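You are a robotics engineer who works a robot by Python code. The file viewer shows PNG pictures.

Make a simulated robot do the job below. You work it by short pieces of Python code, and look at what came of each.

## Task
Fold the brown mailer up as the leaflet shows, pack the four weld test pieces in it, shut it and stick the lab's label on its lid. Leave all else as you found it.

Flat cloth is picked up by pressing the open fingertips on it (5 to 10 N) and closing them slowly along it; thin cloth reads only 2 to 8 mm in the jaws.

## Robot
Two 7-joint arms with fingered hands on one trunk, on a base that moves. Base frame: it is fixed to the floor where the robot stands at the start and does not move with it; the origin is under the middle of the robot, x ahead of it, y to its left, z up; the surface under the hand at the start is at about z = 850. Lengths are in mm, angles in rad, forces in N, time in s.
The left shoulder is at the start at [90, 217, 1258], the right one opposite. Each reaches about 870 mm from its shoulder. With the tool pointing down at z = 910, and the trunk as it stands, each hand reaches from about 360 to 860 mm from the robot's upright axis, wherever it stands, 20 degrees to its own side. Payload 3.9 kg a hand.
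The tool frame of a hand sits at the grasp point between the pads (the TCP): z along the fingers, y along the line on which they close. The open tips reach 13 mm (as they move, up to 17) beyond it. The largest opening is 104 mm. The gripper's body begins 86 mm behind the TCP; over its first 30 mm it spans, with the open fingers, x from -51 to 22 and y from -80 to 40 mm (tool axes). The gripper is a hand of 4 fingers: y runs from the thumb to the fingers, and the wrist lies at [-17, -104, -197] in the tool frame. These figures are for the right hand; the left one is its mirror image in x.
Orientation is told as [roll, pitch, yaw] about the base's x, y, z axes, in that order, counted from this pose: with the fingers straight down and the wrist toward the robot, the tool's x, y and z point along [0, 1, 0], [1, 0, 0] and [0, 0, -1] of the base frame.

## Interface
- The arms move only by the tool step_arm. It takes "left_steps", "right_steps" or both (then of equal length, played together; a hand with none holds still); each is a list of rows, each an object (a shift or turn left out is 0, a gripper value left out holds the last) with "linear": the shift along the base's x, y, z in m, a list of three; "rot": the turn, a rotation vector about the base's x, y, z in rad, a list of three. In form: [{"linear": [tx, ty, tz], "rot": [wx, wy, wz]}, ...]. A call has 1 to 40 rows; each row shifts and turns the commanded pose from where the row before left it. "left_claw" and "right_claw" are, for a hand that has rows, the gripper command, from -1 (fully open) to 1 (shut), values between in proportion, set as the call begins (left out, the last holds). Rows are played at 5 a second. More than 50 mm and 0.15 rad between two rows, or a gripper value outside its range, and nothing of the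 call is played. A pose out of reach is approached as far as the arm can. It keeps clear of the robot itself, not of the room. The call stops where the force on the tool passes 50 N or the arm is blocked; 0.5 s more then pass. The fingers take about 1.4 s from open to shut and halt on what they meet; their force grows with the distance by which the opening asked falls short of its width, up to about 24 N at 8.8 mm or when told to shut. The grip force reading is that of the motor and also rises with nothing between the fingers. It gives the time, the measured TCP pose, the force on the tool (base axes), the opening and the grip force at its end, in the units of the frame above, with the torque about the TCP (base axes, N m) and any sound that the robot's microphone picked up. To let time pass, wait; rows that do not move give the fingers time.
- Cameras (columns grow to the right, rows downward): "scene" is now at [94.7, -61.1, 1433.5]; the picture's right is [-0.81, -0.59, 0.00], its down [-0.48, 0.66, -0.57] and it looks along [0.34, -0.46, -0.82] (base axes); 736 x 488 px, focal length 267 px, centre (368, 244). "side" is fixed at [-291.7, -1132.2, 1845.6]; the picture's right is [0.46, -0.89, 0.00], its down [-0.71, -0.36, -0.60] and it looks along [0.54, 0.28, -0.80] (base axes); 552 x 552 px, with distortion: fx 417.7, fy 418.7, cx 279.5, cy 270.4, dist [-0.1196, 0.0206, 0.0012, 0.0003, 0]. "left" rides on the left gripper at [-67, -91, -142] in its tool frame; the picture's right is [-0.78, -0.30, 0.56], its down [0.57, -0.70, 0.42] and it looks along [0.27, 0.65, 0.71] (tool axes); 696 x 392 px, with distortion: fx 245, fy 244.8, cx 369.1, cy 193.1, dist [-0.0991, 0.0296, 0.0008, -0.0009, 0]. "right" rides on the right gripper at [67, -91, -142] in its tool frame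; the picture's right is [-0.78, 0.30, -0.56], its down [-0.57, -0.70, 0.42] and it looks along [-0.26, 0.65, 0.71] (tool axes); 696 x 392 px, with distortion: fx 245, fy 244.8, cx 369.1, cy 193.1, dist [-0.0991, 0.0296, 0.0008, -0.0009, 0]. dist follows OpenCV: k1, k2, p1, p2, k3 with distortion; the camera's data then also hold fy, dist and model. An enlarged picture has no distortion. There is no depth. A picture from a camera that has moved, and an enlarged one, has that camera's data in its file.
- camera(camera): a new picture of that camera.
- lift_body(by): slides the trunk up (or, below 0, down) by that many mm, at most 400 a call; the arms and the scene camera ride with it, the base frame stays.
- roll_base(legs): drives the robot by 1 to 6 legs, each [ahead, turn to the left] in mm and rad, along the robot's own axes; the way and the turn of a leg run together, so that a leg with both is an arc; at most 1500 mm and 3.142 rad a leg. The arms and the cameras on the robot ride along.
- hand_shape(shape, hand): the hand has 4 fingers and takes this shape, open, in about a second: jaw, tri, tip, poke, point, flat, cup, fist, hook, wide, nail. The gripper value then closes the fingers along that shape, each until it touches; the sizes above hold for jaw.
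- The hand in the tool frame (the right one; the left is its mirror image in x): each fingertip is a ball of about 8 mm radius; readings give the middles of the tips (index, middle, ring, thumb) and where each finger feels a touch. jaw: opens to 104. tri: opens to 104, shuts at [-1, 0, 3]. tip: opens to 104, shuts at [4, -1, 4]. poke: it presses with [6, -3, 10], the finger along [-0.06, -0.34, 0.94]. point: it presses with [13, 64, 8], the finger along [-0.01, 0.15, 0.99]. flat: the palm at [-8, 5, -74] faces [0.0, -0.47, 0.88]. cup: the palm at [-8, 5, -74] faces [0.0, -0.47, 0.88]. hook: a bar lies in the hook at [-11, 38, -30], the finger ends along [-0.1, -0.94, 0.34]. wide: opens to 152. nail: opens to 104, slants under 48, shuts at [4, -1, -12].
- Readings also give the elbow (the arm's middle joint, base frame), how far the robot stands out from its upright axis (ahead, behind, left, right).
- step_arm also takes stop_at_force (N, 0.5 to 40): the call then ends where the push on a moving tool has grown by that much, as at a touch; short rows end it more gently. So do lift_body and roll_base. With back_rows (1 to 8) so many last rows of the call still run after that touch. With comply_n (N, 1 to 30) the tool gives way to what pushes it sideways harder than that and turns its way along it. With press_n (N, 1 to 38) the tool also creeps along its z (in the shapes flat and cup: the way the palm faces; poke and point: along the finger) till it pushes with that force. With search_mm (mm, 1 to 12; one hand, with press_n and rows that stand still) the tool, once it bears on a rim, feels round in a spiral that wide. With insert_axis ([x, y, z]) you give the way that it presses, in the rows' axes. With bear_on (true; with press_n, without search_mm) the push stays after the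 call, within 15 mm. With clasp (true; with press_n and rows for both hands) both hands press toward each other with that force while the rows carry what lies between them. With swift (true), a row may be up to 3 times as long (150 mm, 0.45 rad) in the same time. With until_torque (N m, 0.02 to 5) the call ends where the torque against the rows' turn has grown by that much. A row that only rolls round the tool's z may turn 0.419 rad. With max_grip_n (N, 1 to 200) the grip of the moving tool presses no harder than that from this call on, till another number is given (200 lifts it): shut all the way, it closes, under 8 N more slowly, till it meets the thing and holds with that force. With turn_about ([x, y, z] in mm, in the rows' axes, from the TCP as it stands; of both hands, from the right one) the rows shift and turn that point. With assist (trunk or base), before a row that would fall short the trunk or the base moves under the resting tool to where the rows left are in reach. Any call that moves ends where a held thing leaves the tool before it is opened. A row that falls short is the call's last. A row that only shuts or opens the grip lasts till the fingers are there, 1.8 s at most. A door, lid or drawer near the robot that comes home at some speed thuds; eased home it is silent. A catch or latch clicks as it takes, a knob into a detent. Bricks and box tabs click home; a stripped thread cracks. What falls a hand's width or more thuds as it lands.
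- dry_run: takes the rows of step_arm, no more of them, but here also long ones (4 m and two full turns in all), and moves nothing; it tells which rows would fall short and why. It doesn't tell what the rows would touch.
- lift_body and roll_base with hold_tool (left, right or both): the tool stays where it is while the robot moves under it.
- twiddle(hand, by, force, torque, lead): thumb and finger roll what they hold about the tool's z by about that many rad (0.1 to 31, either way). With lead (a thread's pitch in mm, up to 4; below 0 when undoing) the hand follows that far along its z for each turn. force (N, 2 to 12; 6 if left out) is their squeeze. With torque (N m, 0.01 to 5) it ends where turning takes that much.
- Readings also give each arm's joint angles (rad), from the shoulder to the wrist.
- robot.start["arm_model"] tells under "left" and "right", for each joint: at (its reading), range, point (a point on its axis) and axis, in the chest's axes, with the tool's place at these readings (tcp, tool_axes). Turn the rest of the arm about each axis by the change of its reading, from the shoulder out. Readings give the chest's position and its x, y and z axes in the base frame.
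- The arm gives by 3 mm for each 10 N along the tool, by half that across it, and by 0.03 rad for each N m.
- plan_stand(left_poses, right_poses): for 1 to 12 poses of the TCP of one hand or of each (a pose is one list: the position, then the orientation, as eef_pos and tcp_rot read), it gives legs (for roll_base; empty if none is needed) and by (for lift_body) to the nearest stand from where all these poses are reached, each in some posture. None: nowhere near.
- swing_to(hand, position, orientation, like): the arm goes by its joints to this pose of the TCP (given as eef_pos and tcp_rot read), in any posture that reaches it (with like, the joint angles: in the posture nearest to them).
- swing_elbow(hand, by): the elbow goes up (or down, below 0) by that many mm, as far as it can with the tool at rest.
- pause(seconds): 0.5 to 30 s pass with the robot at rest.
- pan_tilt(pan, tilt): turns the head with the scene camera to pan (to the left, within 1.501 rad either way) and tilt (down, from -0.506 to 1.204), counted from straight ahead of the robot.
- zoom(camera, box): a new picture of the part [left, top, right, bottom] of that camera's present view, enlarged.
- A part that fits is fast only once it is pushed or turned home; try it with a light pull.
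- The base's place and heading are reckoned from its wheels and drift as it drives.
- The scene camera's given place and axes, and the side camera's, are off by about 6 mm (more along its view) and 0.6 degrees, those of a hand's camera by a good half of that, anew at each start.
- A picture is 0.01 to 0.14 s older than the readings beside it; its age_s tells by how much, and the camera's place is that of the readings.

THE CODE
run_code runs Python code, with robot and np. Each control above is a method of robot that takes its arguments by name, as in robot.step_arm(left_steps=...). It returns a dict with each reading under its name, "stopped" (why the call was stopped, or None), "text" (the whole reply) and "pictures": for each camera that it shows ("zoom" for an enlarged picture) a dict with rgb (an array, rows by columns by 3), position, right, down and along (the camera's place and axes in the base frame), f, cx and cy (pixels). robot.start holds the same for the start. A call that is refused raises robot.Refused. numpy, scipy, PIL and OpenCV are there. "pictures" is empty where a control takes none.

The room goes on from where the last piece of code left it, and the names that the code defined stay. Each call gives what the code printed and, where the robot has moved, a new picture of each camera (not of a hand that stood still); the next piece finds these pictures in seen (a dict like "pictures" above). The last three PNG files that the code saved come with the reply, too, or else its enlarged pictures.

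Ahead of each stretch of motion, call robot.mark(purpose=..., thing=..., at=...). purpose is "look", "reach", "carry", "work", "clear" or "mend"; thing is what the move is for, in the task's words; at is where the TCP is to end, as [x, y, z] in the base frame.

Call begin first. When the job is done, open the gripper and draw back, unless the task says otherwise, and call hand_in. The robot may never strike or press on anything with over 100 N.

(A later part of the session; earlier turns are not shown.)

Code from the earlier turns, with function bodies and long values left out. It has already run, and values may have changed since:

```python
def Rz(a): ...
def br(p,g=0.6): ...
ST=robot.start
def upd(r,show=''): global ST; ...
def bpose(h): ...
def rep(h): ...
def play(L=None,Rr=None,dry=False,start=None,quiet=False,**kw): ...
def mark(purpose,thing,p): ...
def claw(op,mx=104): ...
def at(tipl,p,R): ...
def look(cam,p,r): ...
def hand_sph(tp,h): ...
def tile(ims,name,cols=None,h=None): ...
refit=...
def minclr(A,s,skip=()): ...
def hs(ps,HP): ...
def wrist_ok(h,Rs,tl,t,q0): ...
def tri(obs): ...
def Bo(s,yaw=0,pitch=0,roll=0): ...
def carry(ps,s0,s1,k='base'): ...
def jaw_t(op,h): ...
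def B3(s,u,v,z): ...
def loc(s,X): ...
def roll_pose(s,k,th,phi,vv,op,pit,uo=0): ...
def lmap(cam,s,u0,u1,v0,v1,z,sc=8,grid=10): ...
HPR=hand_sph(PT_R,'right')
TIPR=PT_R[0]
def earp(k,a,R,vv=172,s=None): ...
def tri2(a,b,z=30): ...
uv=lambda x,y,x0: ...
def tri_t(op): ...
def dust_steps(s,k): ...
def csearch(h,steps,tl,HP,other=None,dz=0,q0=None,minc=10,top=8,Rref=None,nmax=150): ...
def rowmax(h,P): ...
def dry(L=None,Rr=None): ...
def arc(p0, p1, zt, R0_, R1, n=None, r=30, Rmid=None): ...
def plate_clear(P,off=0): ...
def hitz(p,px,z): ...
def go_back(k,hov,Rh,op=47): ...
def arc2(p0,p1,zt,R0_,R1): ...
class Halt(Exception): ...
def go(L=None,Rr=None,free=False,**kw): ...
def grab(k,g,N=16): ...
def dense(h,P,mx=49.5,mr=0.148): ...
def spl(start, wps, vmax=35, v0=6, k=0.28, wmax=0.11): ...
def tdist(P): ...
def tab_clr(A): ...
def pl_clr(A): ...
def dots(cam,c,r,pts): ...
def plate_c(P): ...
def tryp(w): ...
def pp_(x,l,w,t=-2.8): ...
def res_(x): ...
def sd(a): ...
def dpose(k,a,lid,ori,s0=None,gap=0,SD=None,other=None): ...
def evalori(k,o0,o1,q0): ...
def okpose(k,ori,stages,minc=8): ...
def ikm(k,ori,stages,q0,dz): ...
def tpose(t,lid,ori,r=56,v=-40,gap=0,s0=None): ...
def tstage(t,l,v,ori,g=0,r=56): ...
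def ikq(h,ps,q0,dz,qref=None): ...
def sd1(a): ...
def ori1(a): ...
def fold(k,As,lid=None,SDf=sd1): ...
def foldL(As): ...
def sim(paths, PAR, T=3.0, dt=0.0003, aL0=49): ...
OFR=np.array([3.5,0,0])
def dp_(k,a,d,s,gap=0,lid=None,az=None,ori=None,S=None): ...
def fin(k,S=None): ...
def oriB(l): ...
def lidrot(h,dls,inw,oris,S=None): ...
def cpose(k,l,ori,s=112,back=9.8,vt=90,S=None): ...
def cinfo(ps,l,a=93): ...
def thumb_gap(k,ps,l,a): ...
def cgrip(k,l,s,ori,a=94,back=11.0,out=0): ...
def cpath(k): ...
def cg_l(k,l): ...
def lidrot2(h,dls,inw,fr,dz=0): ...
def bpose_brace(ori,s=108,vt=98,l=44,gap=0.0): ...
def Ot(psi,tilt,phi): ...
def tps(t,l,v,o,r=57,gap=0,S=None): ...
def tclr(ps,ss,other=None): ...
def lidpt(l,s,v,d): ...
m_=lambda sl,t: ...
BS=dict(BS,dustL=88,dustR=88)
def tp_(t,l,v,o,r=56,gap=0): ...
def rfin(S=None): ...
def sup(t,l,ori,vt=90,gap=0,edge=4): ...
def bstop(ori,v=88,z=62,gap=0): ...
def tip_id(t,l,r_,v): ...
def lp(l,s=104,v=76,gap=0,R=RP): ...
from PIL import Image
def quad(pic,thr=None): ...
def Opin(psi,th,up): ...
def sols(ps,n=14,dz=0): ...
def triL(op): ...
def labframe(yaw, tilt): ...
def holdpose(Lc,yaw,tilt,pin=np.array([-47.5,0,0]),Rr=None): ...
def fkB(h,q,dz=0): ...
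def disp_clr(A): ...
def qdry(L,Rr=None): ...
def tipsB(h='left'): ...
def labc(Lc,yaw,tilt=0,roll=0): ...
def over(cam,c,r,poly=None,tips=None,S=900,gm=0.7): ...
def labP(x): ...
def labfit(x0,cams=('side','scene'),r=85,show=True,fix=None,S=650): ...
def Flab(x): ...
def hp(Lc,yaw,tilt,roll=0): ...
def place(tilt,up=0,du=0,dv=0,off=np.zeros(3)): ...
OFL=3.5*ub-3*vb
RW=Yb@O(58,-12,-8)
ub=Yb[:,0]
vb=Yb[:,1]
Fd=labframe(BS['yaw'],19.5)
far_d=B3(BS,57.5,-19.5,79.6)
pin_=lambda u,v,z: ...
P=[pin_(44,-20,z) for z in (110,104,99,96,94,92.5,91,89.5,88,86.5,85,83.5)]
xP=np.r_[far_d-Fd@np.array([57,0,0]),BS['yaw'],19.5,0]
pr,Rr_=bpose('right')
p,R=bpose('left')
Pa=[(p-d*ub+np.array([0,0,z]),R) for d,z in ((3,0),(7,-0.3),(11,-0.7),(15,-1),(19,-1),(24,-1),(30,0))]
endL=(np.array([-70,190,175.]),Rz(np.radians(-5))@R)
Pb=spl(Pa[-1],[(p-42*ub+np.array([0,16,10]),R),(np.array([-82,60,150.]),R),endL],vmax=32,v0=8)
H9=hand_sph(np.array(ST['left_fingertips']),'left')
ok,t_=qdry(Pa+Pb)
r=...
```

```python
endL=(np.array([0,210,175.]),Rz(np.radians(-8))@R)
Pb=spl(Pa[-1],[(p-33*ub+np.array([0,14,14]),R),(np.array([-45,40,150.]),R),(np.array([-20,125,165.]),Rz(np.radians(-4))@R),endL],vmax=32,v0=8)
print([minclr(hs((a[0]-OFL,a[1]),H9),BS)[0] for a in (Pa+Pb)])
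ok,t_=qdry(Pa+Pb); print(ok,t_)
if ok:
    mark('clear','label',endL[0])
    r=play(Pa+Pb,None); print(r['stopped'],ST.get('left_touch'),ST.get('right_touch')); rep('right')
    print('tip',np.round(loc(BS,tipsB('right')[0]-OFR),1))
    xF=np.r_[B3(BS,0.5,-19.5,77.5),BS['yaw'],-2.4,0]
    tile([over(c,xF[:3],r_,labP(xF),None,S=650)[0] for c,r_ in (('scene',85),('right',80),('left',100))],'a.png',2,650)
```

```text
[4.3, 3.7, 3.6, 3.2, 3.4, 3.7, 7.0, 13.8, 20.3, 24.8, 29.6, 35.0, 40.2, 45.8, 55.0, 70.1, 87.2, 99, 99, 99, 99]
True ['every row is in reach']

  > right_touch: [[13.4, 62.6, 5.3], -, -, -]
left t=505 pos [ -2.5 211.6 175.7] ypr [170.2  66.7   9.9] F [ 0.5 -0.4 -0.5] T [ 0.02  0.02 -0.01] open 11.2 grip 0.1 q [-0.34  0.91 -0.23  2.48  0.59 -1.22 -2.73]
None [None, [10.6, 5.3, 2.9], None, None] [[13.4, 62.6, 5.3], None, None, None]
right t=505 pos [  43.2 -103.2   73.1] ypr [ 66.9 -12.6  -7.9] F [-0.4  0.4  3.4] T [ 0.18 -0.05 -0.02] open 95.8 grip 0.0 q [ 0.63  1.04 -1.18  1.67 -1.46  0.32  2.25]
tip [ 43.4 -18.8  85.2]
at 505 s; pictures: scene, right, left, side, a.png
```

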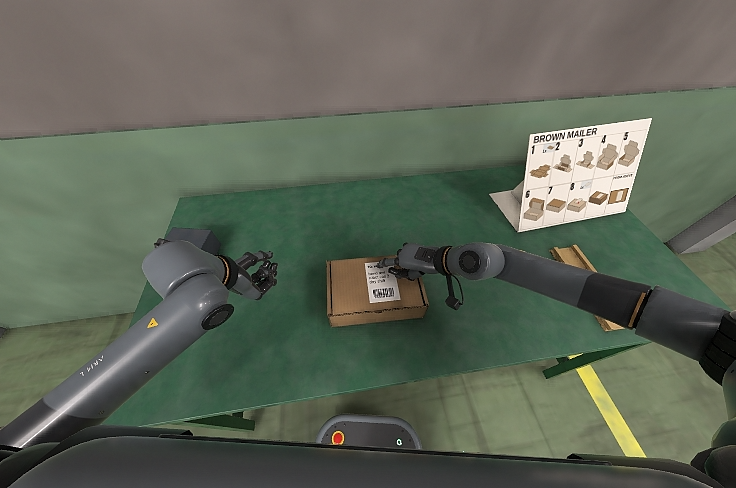

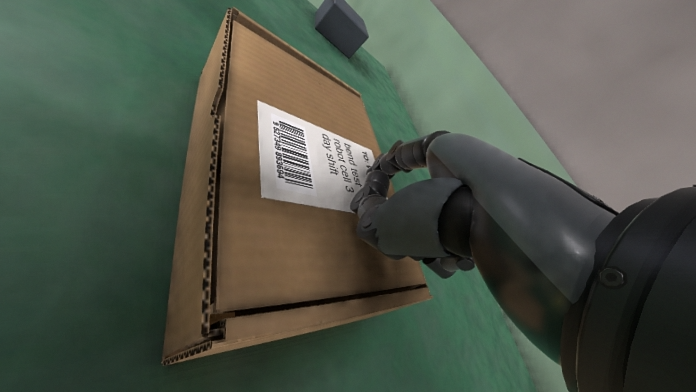

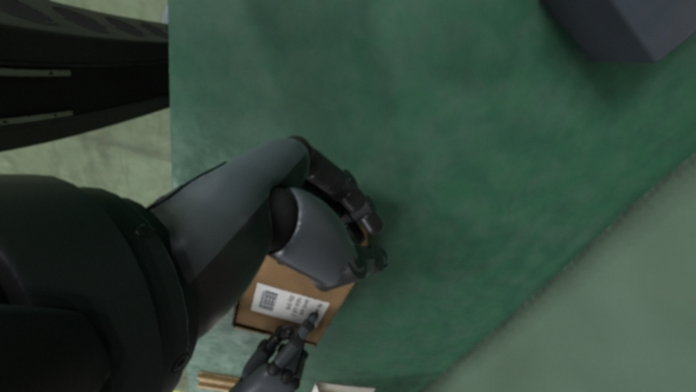

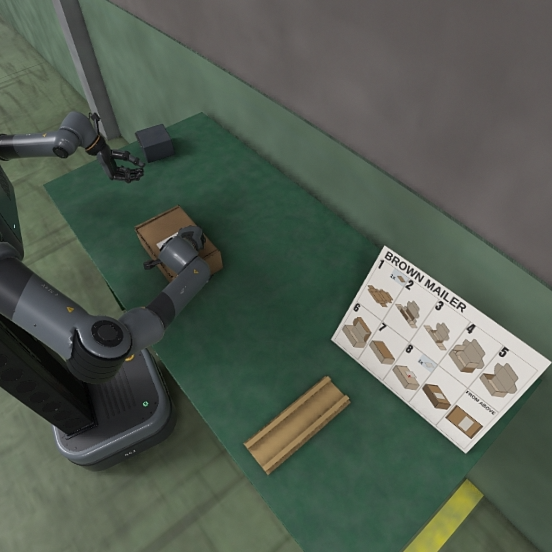

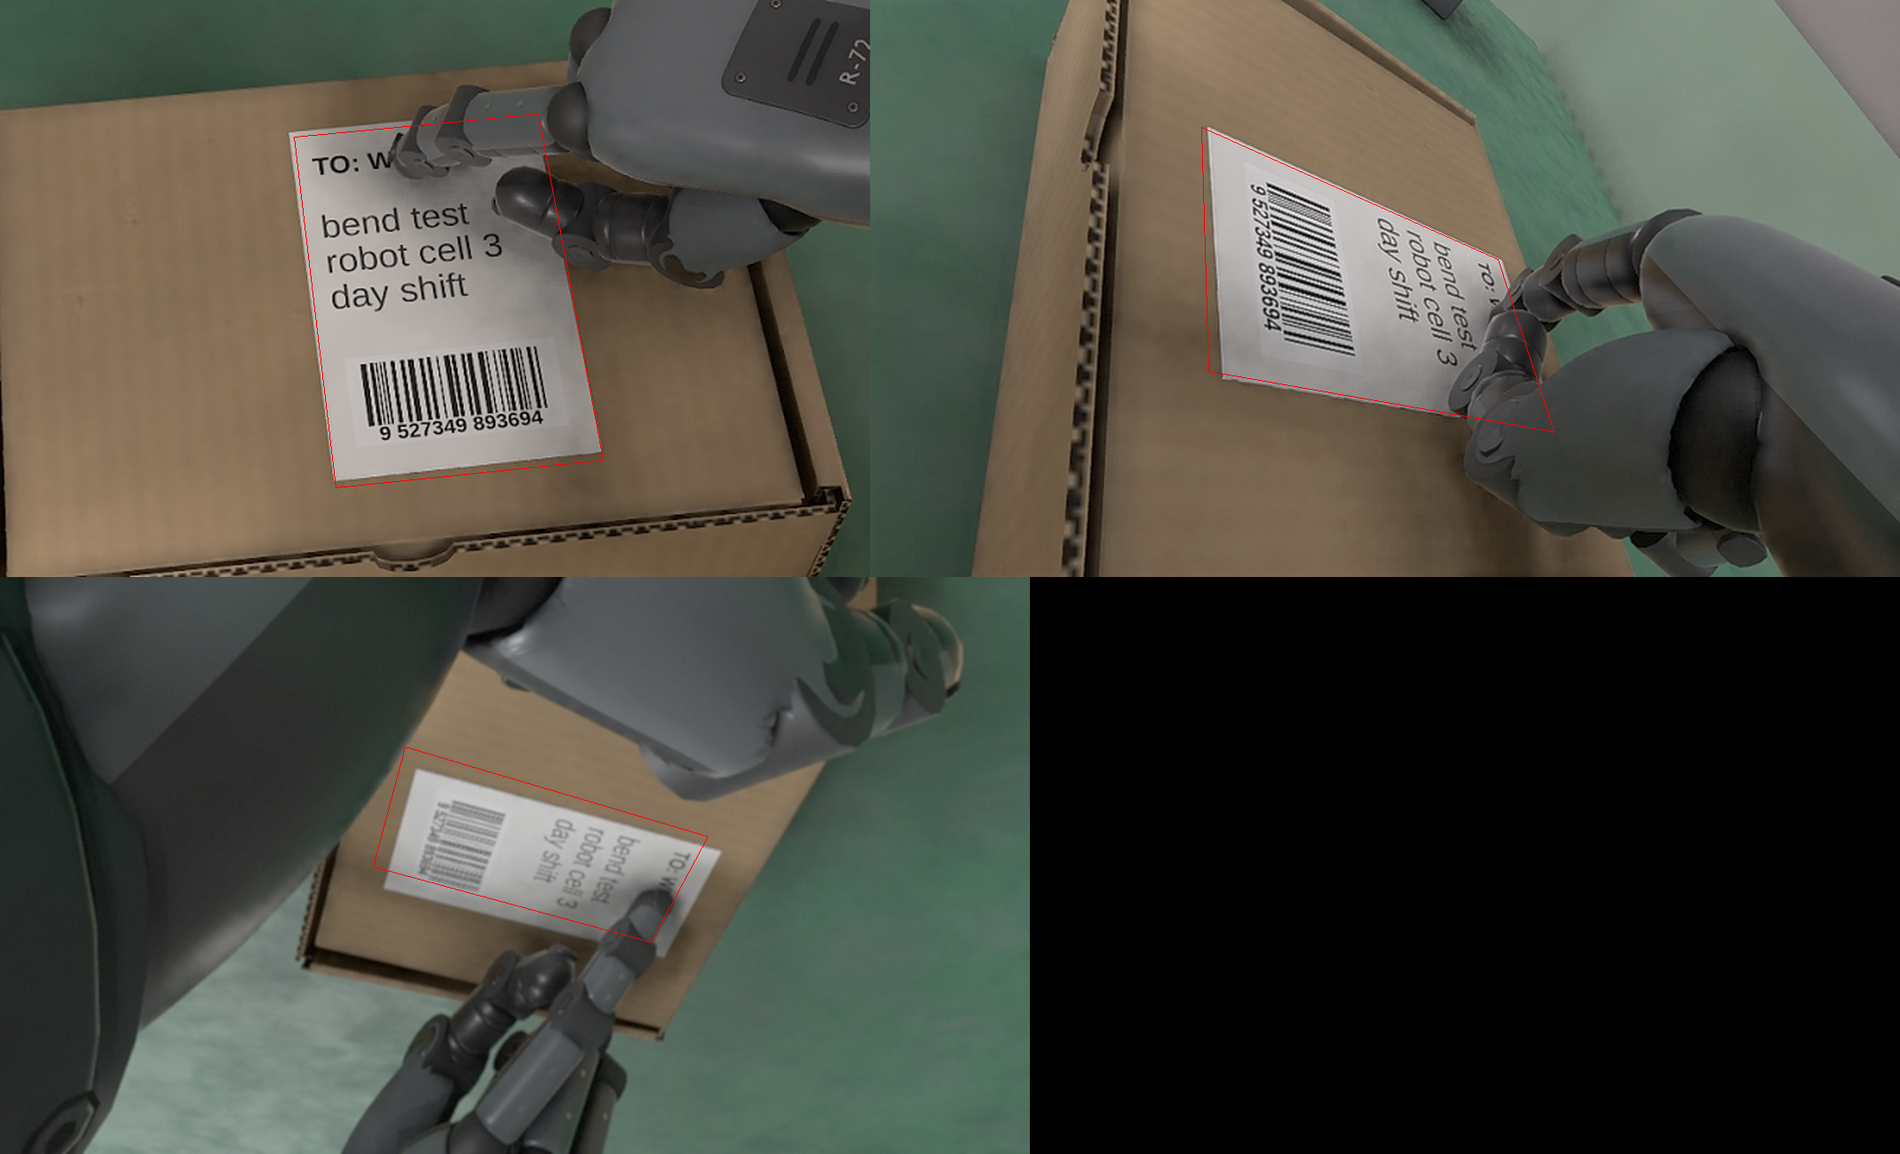

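```python
def tipR(): return np.round(loc(BS,tipsB('right')[0]-OFR),1)
def labxy(show=False):
    x=labfit(xF,cams=('scene',),fix=(2,4,5),show=show); print('label box-rel',np.round(loc(BS,x[:3]),1),'yaw',round(x[3]-BS['yaw'],1)); return x
x0_=labxy()
pr,Rr_=bpose('right')
mark('work','label',pr-12*ub)
r=play(None,[(pr,Rr_)]*5,press_n=7,insert_axis=[0,0,-1]); print(r['stopped'],tipR(),[l for l in r['text'].split('\n') if 'sound' in l or 'heard' in l])
pr,Rr_=bpose('right')
r=play(None,[(pr-d*ub,Rr_) for d in (0,3,7,12)],press_n=4,insert_axis=[0,0,-1]); print(r['stopped'],tipR())
x1_=labxy(True)
print(refit(['u','v','yaw','lid'],r=190,show=False))
```

```text
label [ 12.  -47.3  77.5   9.8  -2.4   0. ] med 0.12
label box-rel [  2.9 -18.7  77.5] yaw 0.6
  > right_touch: [[13.3, 62.5, 4.7], -, -, -]
right t=506 pos [  43.3 -102.7   72.6] ypr [ 66.9 -13.1  -8.1] F [ 0.8 -2.5  6.2] T [ 0.42 -0.09  0.02] open 0.0 grip 0.1 q [ 0.61  1.04 -1.17  1.66 -1.44  0.31  2.22]
None [ 44.4 -17.9  85.3] []
  > right_touch: [[13.1, 61.8, 5.2], -, -, -]
right t=507 pos [  32.8 -105.2   73. ] ypr [ 66.8 -12.8  -7.8] F [2.  0.8 5. ] T [ 0.26 -0.02 -0.07] open 96.0 grip 0.0 q [ 0.62  1.06 -1.19  1.7  -1.48  0.29  2.28]
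None [ 32.9 -20.5  86.7]
label [ 12.1 -47.4  77.5   9.8  -2.4   0. ] med 0.1
label box-rel [  3.  -18.8  77.5] yaw 0.6
{'u': 5.8, 'v': -29.0, 'yaw': 9.2, 'lid': 93.0} n 1185 med 0.5
None
at 507 s; pictures: scene, right, side, a.png
```

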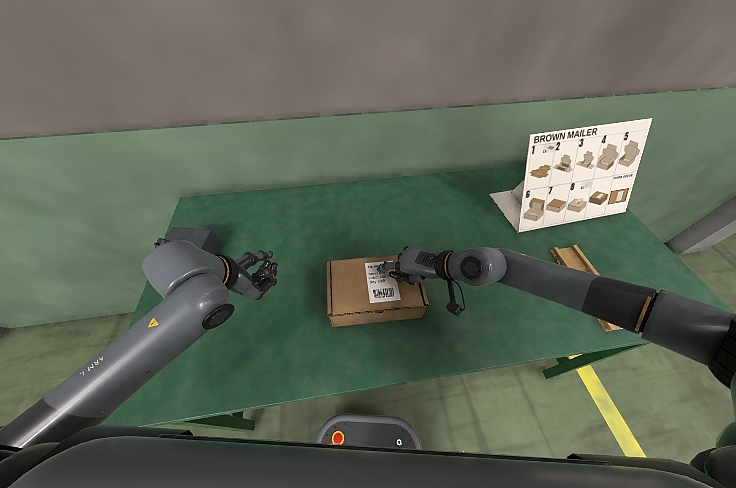

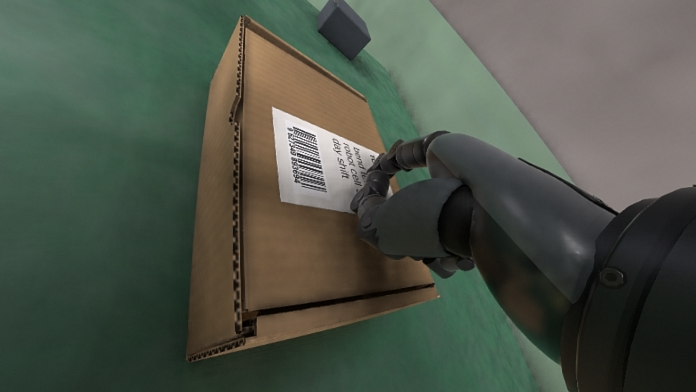

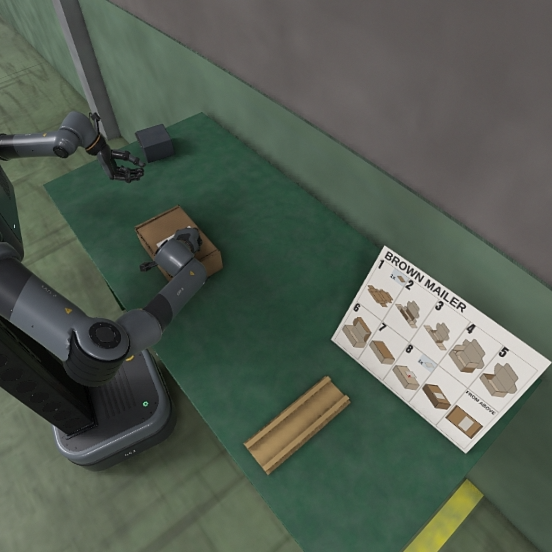

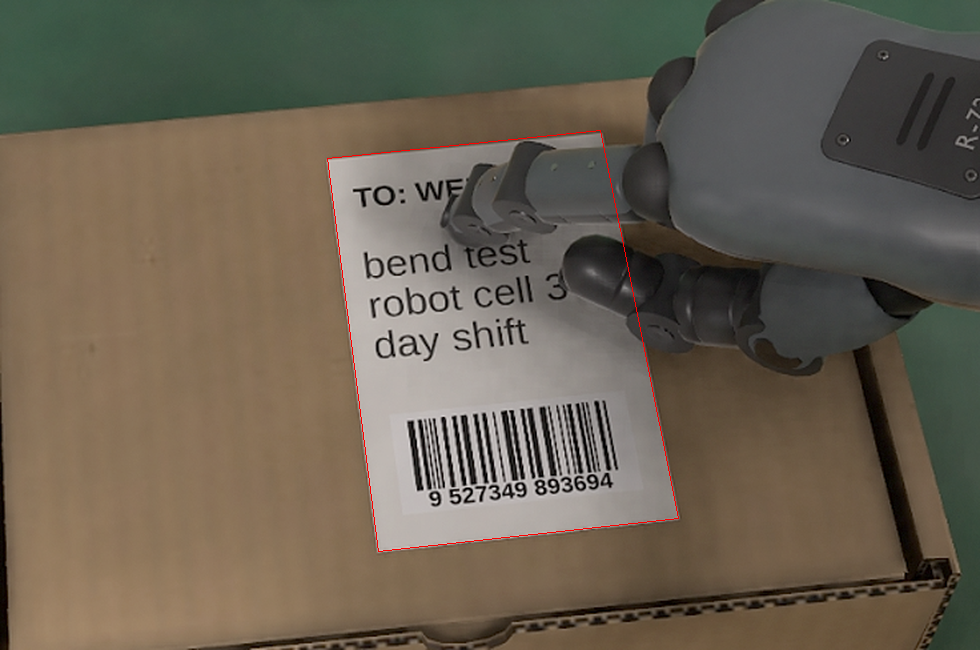

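```python
pr,Rr_=bpose('right')
mark('work','label',pr-30*ub)
r=play(None,[(pr-d*ub,Rr_) for d in (7,15,23,30)],press_n=4,insert_axis=[0,0,-1]); print(r['stopped'],tipR())
x1_=labxy(False)
print(refit(['u','v','yaw','lid'],r=190,show=False))
tile([br(look('right',B3(BS,-50,-40,70),110)),br(look('scene',B3(BS,0,0,70),140))],'a.png',2,600)
```

```text
> right_touch: [[12.7, 60.5, 6.1], -, -, -]
right t=509 pos [   2.4 -110.2   72. ] ypr [ 66.8 -12.7  -8. ] F [1.6 1.2 4.2] T [ 0.21 -0.04 -0.1 ] open 96.0 grip 0.0 q [ 0.6   1.13 -1.22  1.8  -1.58  0.25  2.39]
None [  2.5 -21.5  83.7]
label [ 11.7 -47.5  77.5   9.7  -2.4   0. ] med 0.16
label box-rel [  2.8 -19.2  77.5] yaw 0.5
{'u': 5.8, 'v': -28.8, 'yaw': 9.2, 'lid': 93.0} n 1193 med 0.4
None
at 509 s; pictures: scene, right, side, a.png
```

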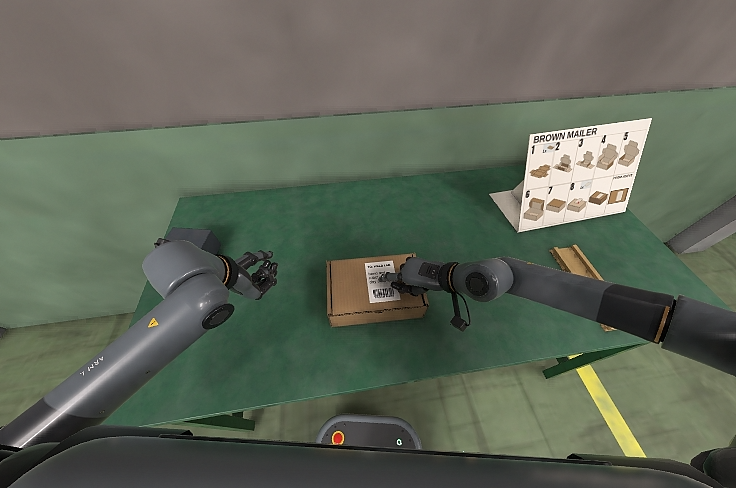

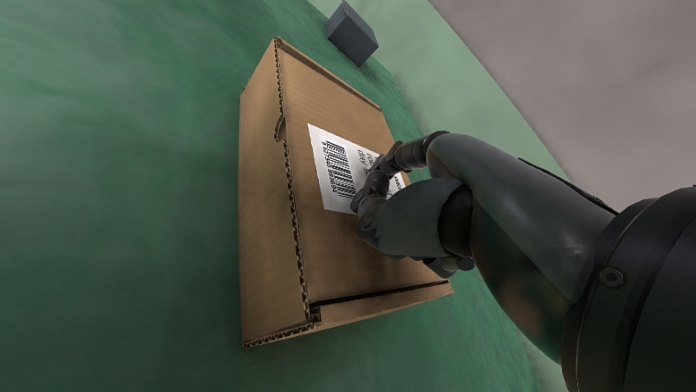

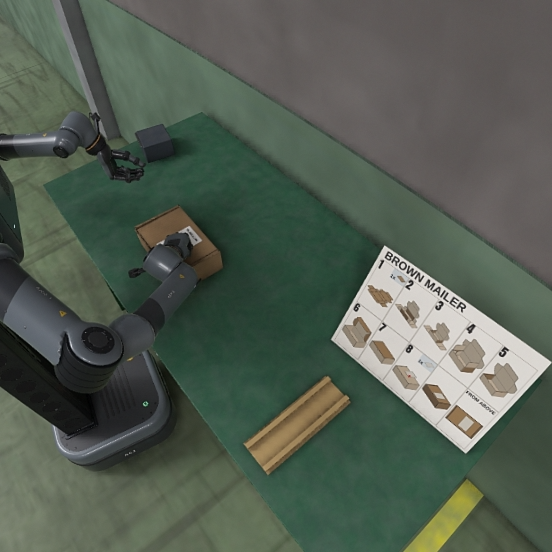

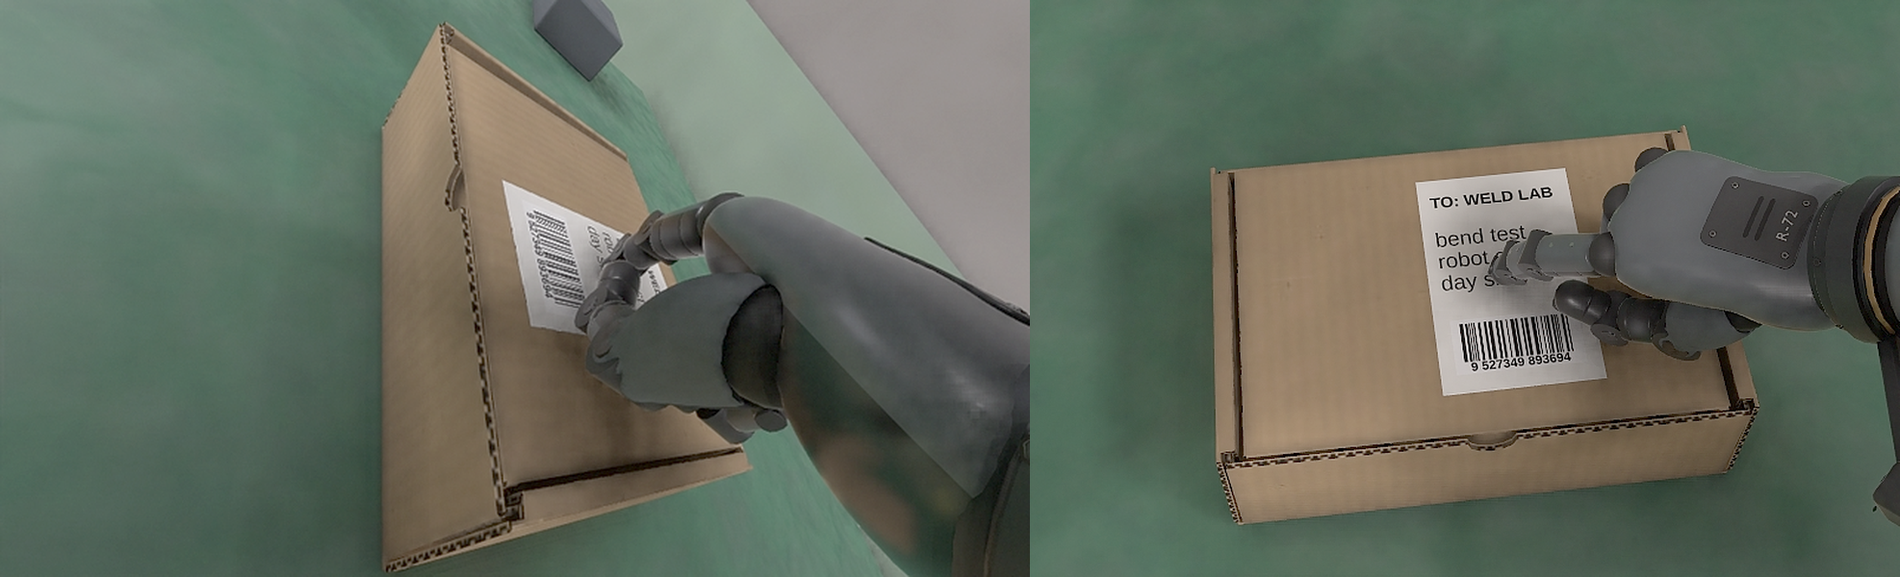

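```python
pr,Rr_=bpose('right'); t0=tipR()
corn=np.array([[t0[0],t0[1]],[-44,-19],[-44,9],[49,9],[49,-47],[-44,-47],[-44,-24]])
pts=[]
for a,b in zip(corn[:-1],corn[1:]):
    n=max(2,int(np.ceil(np.linalg.norm(b-a)/13))); pts+=[a+(b-a)*(i+1)/n for i in range(n)]
PW=[(pr+ub*(x[0]-t0[0])+vb*(x[1]-t0[1])+np.array([0,0,0.045*(x[0]-t0[0])]),Rr_) for x in pts]
print(len(PW))
cl=[minclr(hs((a[0]-OFR+np.array([0,0,0]),a[1]),tuple(x[[n!='idxtip' and n!='idx' for n in HPR[2]]] for x in HPR)),BS) for a in PW]; print(min(cl))
ok,t_=qdry(None,PW); print(ok,t_)
if ok:
    mark('work','label',PW[-1][0])
    r=play(None,[(pr,Rr_)]*4,press_n=8,insert_axis=[0,0,-1]); print(r['stopped'],tipR())
    dz=bpose('right')[0]-pr
    r=play(None,[(a+np.array([0,0,dz[2]]),b) for a,b in PW],press_n=6,insert_axis=[0,0,-1]); print(r['stopped'],tipR())
    x1_=labxy(False)
    print(refit(['u','v','yaw','lid'],r=190,show=False))
    tile([br(look('right',B3(BS,-50,-40,70),110)),br(look('scene',B3(BS,0,0,70),140))],'a.png',2,600)
```

```text
30
(4.6, 'front-th')
True ['every row is in reach']

  > right_touch: [[12.7, 61.6, 5.1], -, -, -]
right t=510 pos [   2.1 -109.7   72.5] ypr [ 66.7 -13.1  -7.8] F [ 2.3 -2.   6.3] T [ 0.39 -0.07 -0.12] open 0.0 grip 0.2 q [ 0.59  1.13 -1.21  1.8  -1.56  0.24  2.36]
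None [  2.7 -18.9  85.2]
  > right_touch: [[15.2, 61.1, 6.9], -, -, -]
right t=516 pos [ -43.2 -121.3   72.6] ypr [ 66.9 -12.5  -8.1] F [ 0.3 -4.7  8.3] T [ 0.53 -0.07 -0.05] open 95.9 grip 0.1 q [ 0.42  1.2  -1.09  1.94 -1.76  0.27  2.49]
None [-45.  -26.   83.2]
label [ 11.6 -47.6  77.5   9.6  -2.4   0. ] med 0.1
label box-rel [  2.7 -19.4  77.5] yaw 0.4
{'u': 5.7, 'v': -28.8, 'yaw': 9.1, 'lid': 92.5} n 1252 med 0.5
None
at 516 s; pictures: scene, right, side, a.png
```

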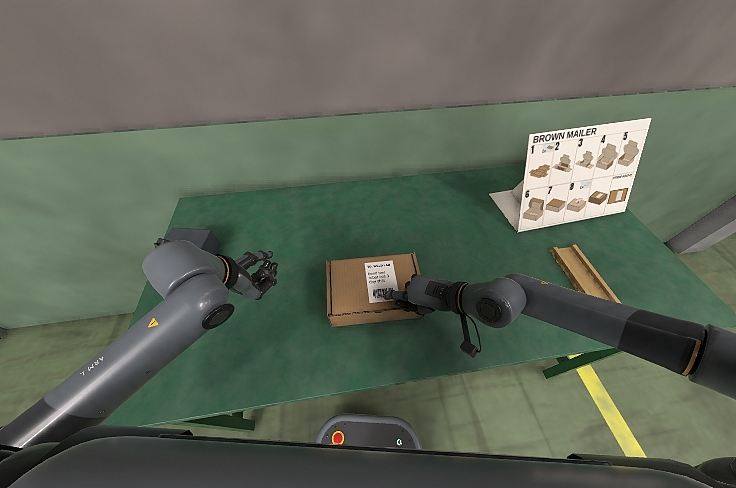

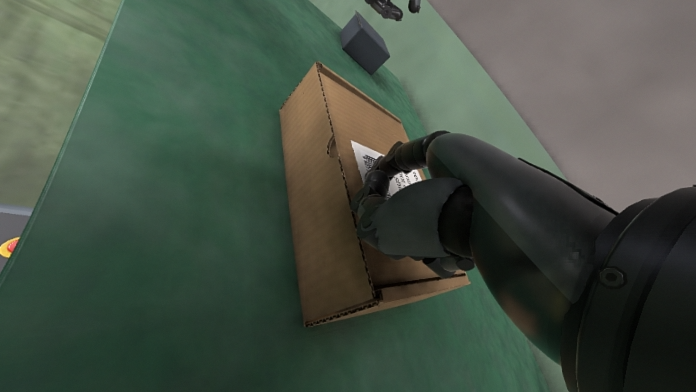

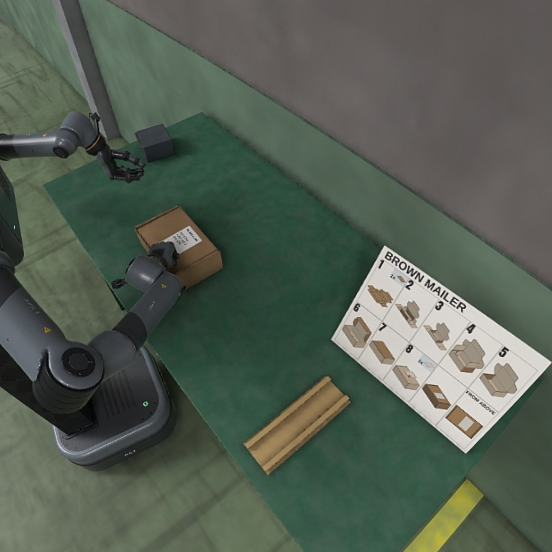

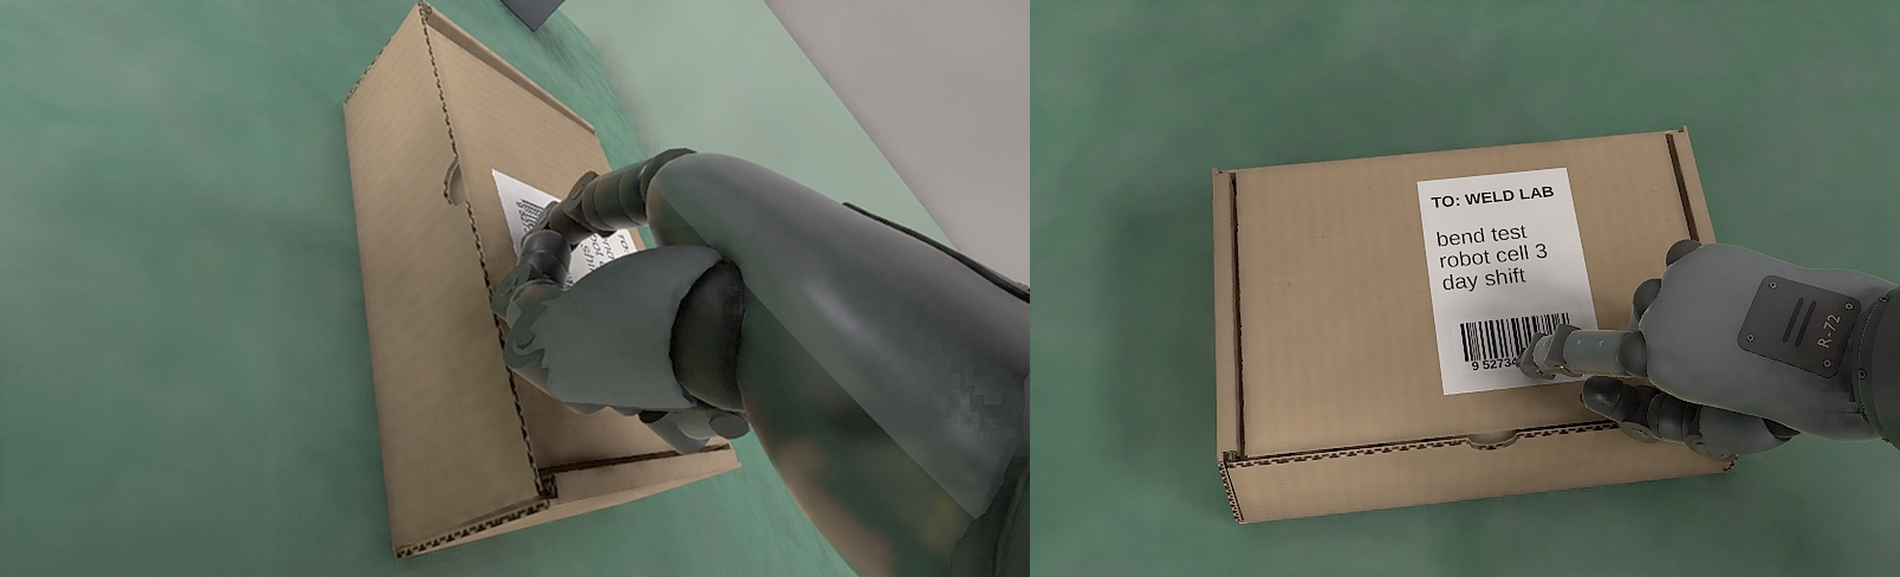

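```python
pr,Rr_=bpose('right')
endR=(np.array([-50,-290,190.]),Rr_)
PRr=spl((pr,Rr_),[(pr+np.array([0,-5,28]),Rr_),(pr+np.array([-4,-70,85]),Rr_),endR],vmax=32,v0=6)
ok,t_=qdry(None,PRr); print(ok,t_)
pl=bpose('left')
if ok:
    mark('clear','label',endR[0])
    r=play([pl]*len(PRr),PRr,left_claw=-1.0,right_claw=-1.0); print(r['stopped'])
    r=upd(robot.pause(seconds=3))
    x1_=labfit(xF,show=False); print('label box-rel',np.round(loc(BS,x1_[:3]),1))
    print(refit(['u','v','yaw','lid'],r=190,show=False))
    tile([br(look('side',B3(BS,0,0,50),170)),br(look('scene',B3(BS,0,0,50),150)),br(look('right',B3(BS,0,0,50),150)),br(look('left',B3(BS,0,0,50),170))],'a.png',2,650)
```

```text
True ['every row is in reach']

left t=519 pos [ -0.8 212.7 176.1] ypr [170.4  66.7   9.7] F [-0.2 -0.4 -0.5] T [-0.01  0.04  0.  ] open 102.4 grip 0.2 q [-0.34  0.91 -0.23  2.48  0.59 -1.22 -2.73]
right t=519 pos [ -50.2 -291.3  186. ] ypr [ 67.3 -11.6  -8. ] F [-0.1 -0.1 -0.2] T [ 0.01  0.02 -0.01] open 95.9 grip 0.0 q [-0.49  1.7  -0.17  2.09 -0.58  0.45  1.4 ]
None
label [ 10.5 -47.2  80.2   9.6  -1.3  -0.8] med 0.19
label box-rel [  1.9 -19.   80.2]
{'u': 5.8, 'v': -29.1, 'yaw': 9.1, 'lid': 92.9} n 1479 med 0.5
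None
at 522 s; pictures: scene, right, left, side, a.png
```

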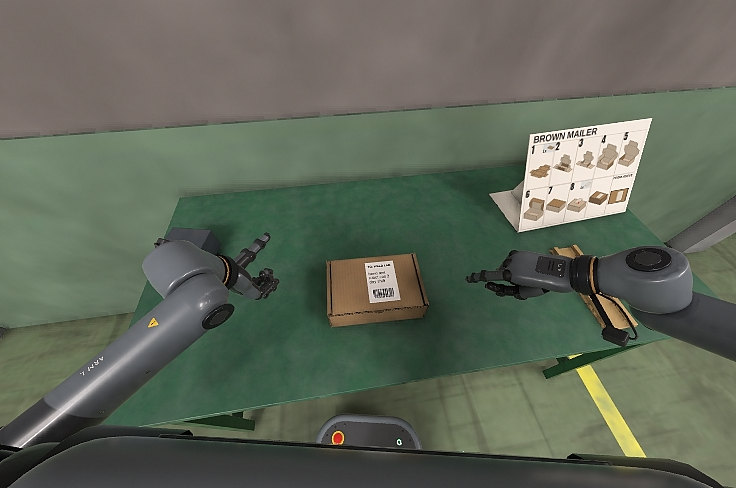

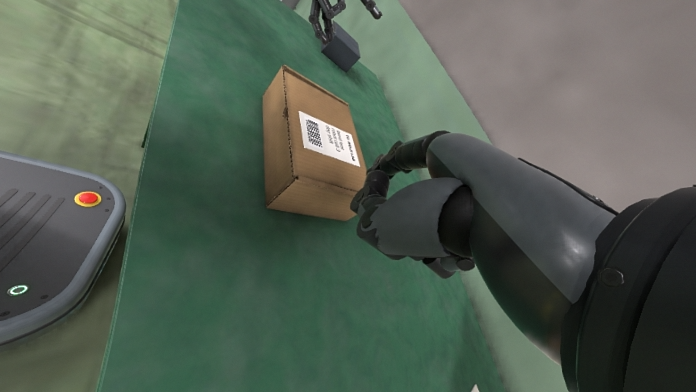

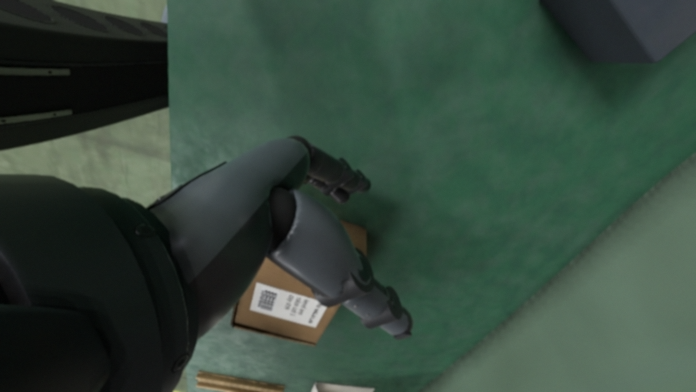

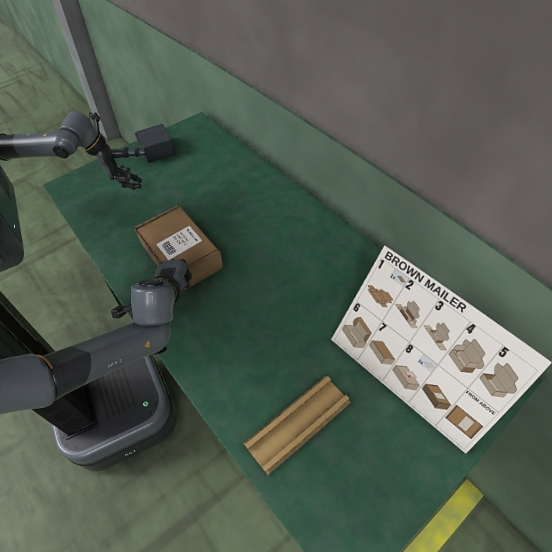

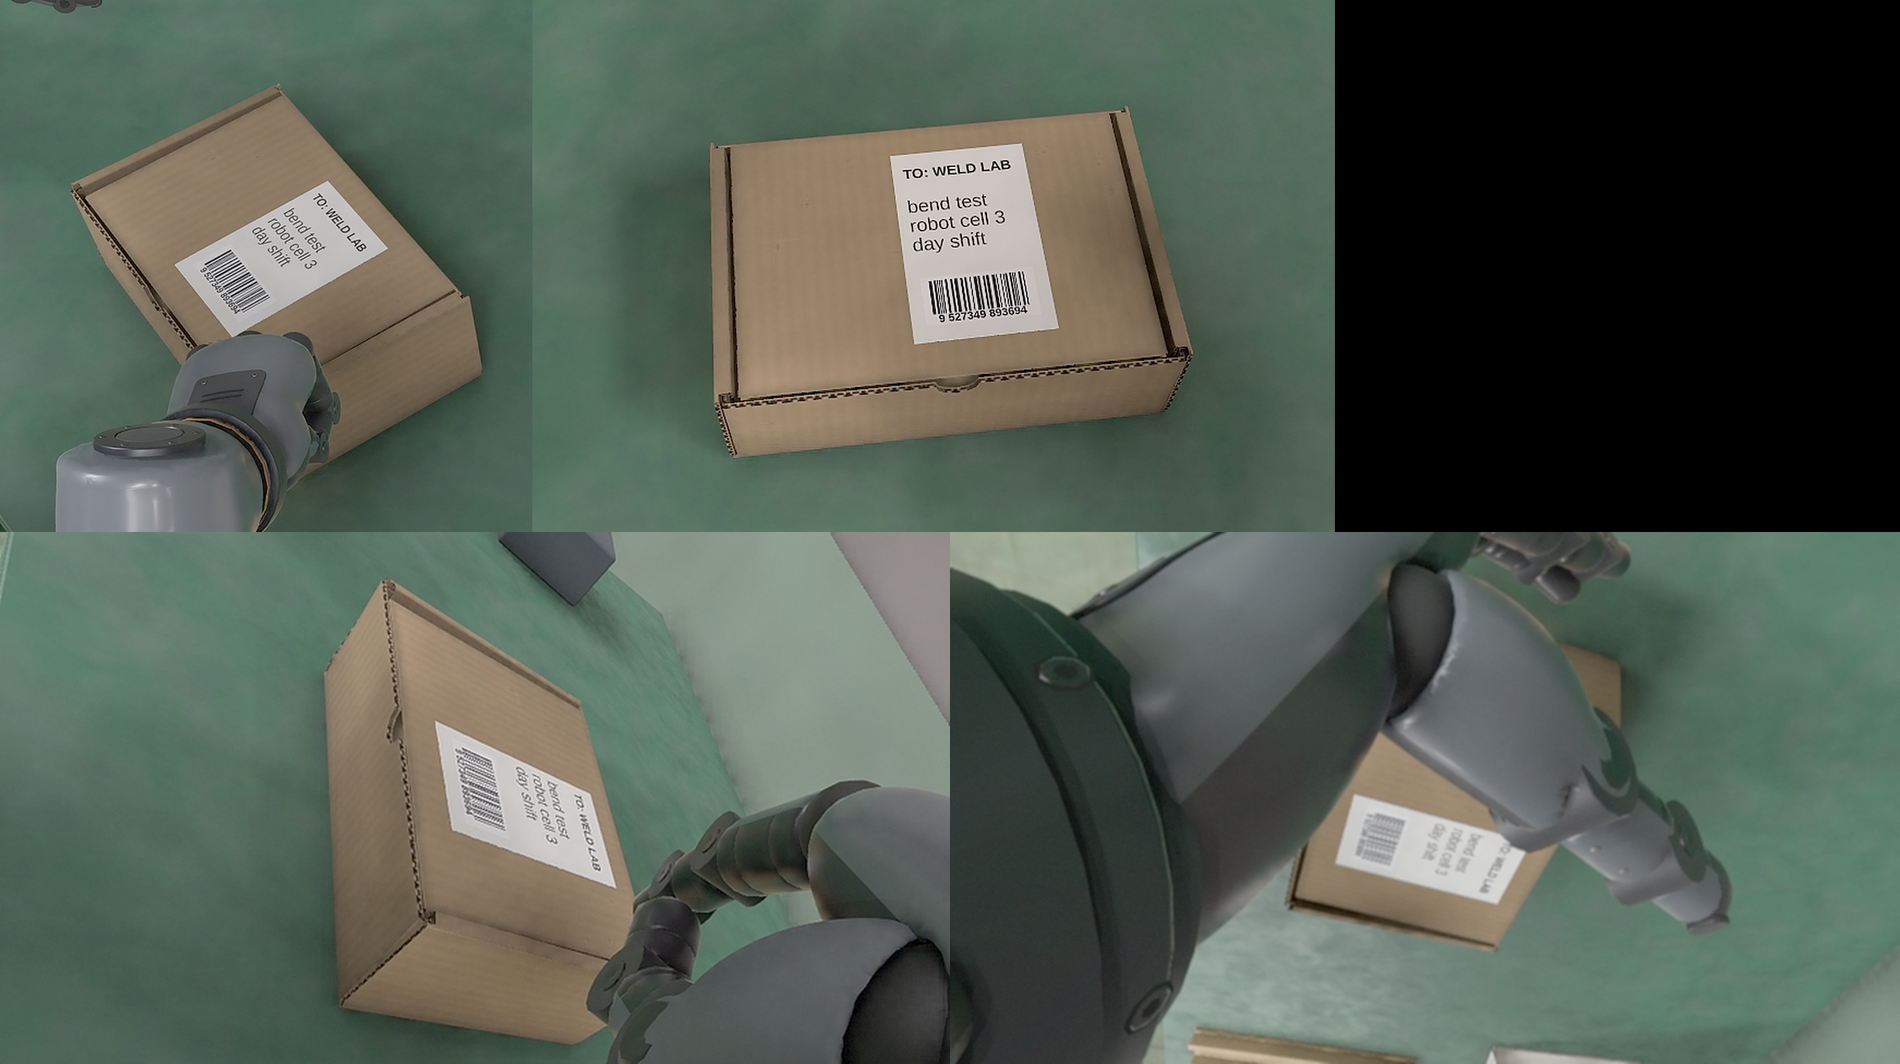

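```python
mark('clear','label',bpose('right')[0])
r=upd(robot.hand_shape(shape='jaw',hand='right')); rep('right')
a=robot.start['pictures']['side']['rgb']; b=robot.camera(camera='side')['pictures']['side']['rgb']
c=(a.astype(float)*0.5+b*0.5).astype(np.uint8)
tile([Image.fromarray(x[90:520,30:552]) for x in (a,b,c)],'a.png',3,540)
print(refit(['u','v','yaw','lid'],r=190,show=False))
```

```text
right t=523 pos [ -50.  -291.   185.9] ypr [ 67.3 -11.5  -8. ] F [0.4 0.7 0.1] T [-0.03 -0.03 -0.02] open 98.3 grip 0.1 q [-0.48  1.7  -0.17  2.09 -0.58  0.45  1.4 ]
{'u': 5.8, 'v': -29.1, 'yaw': 9.1, 'lid': 92.9} n 1478 med 0.5
None
at 523 s; pictures: scene, side, a.png
```

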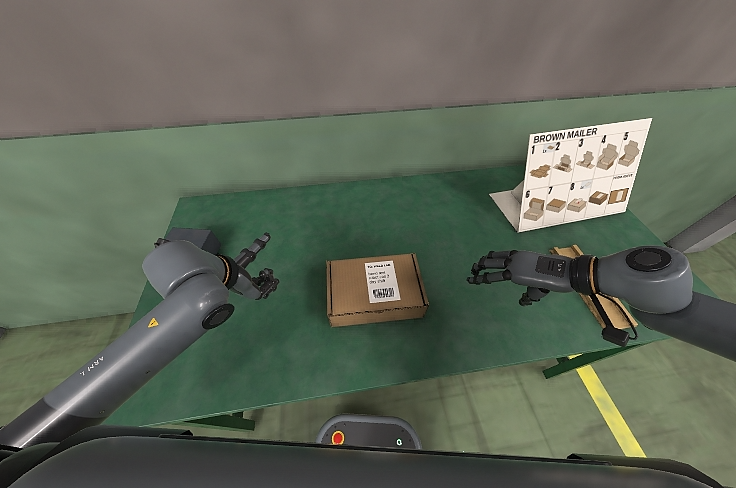

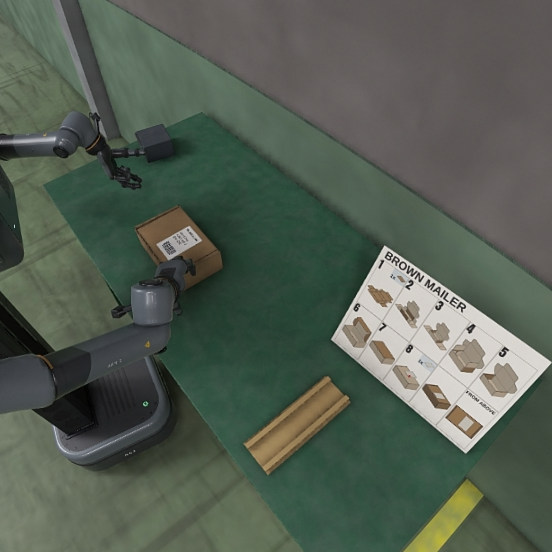

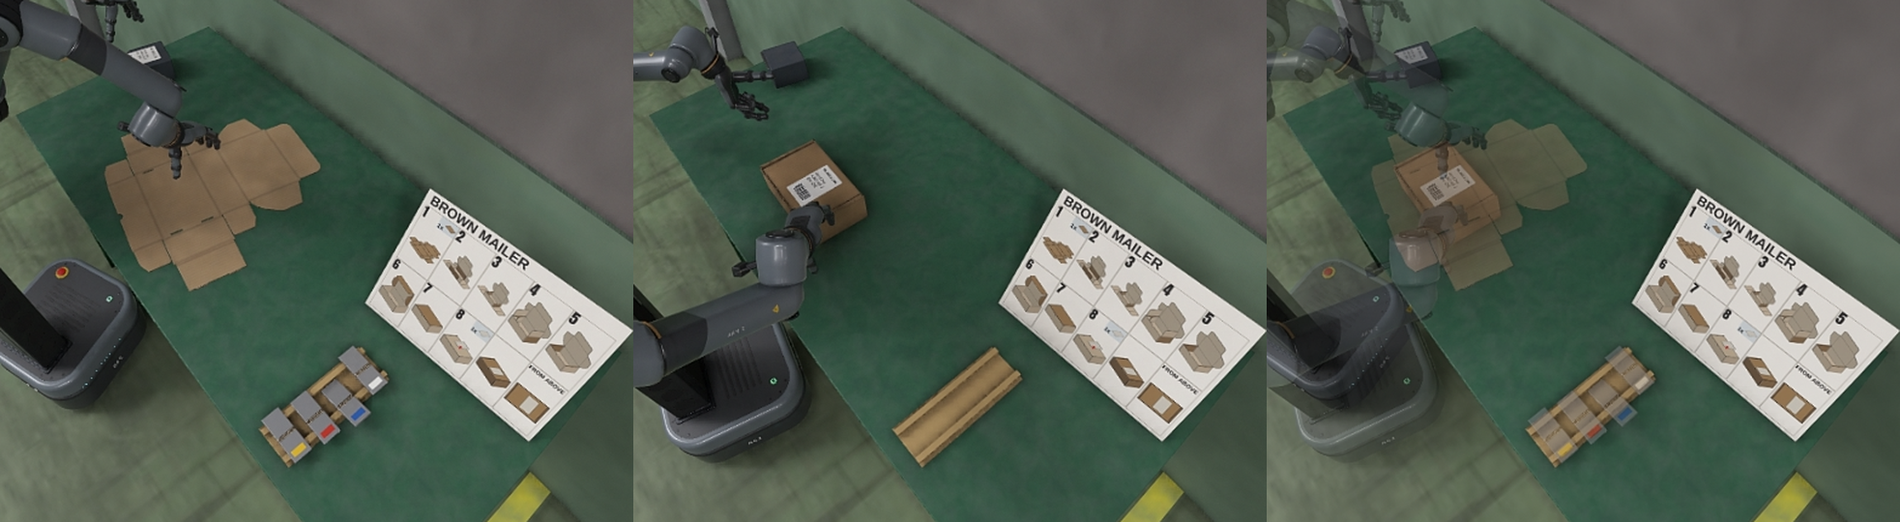

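Request:
hand_in()

```text
Handed in.
```

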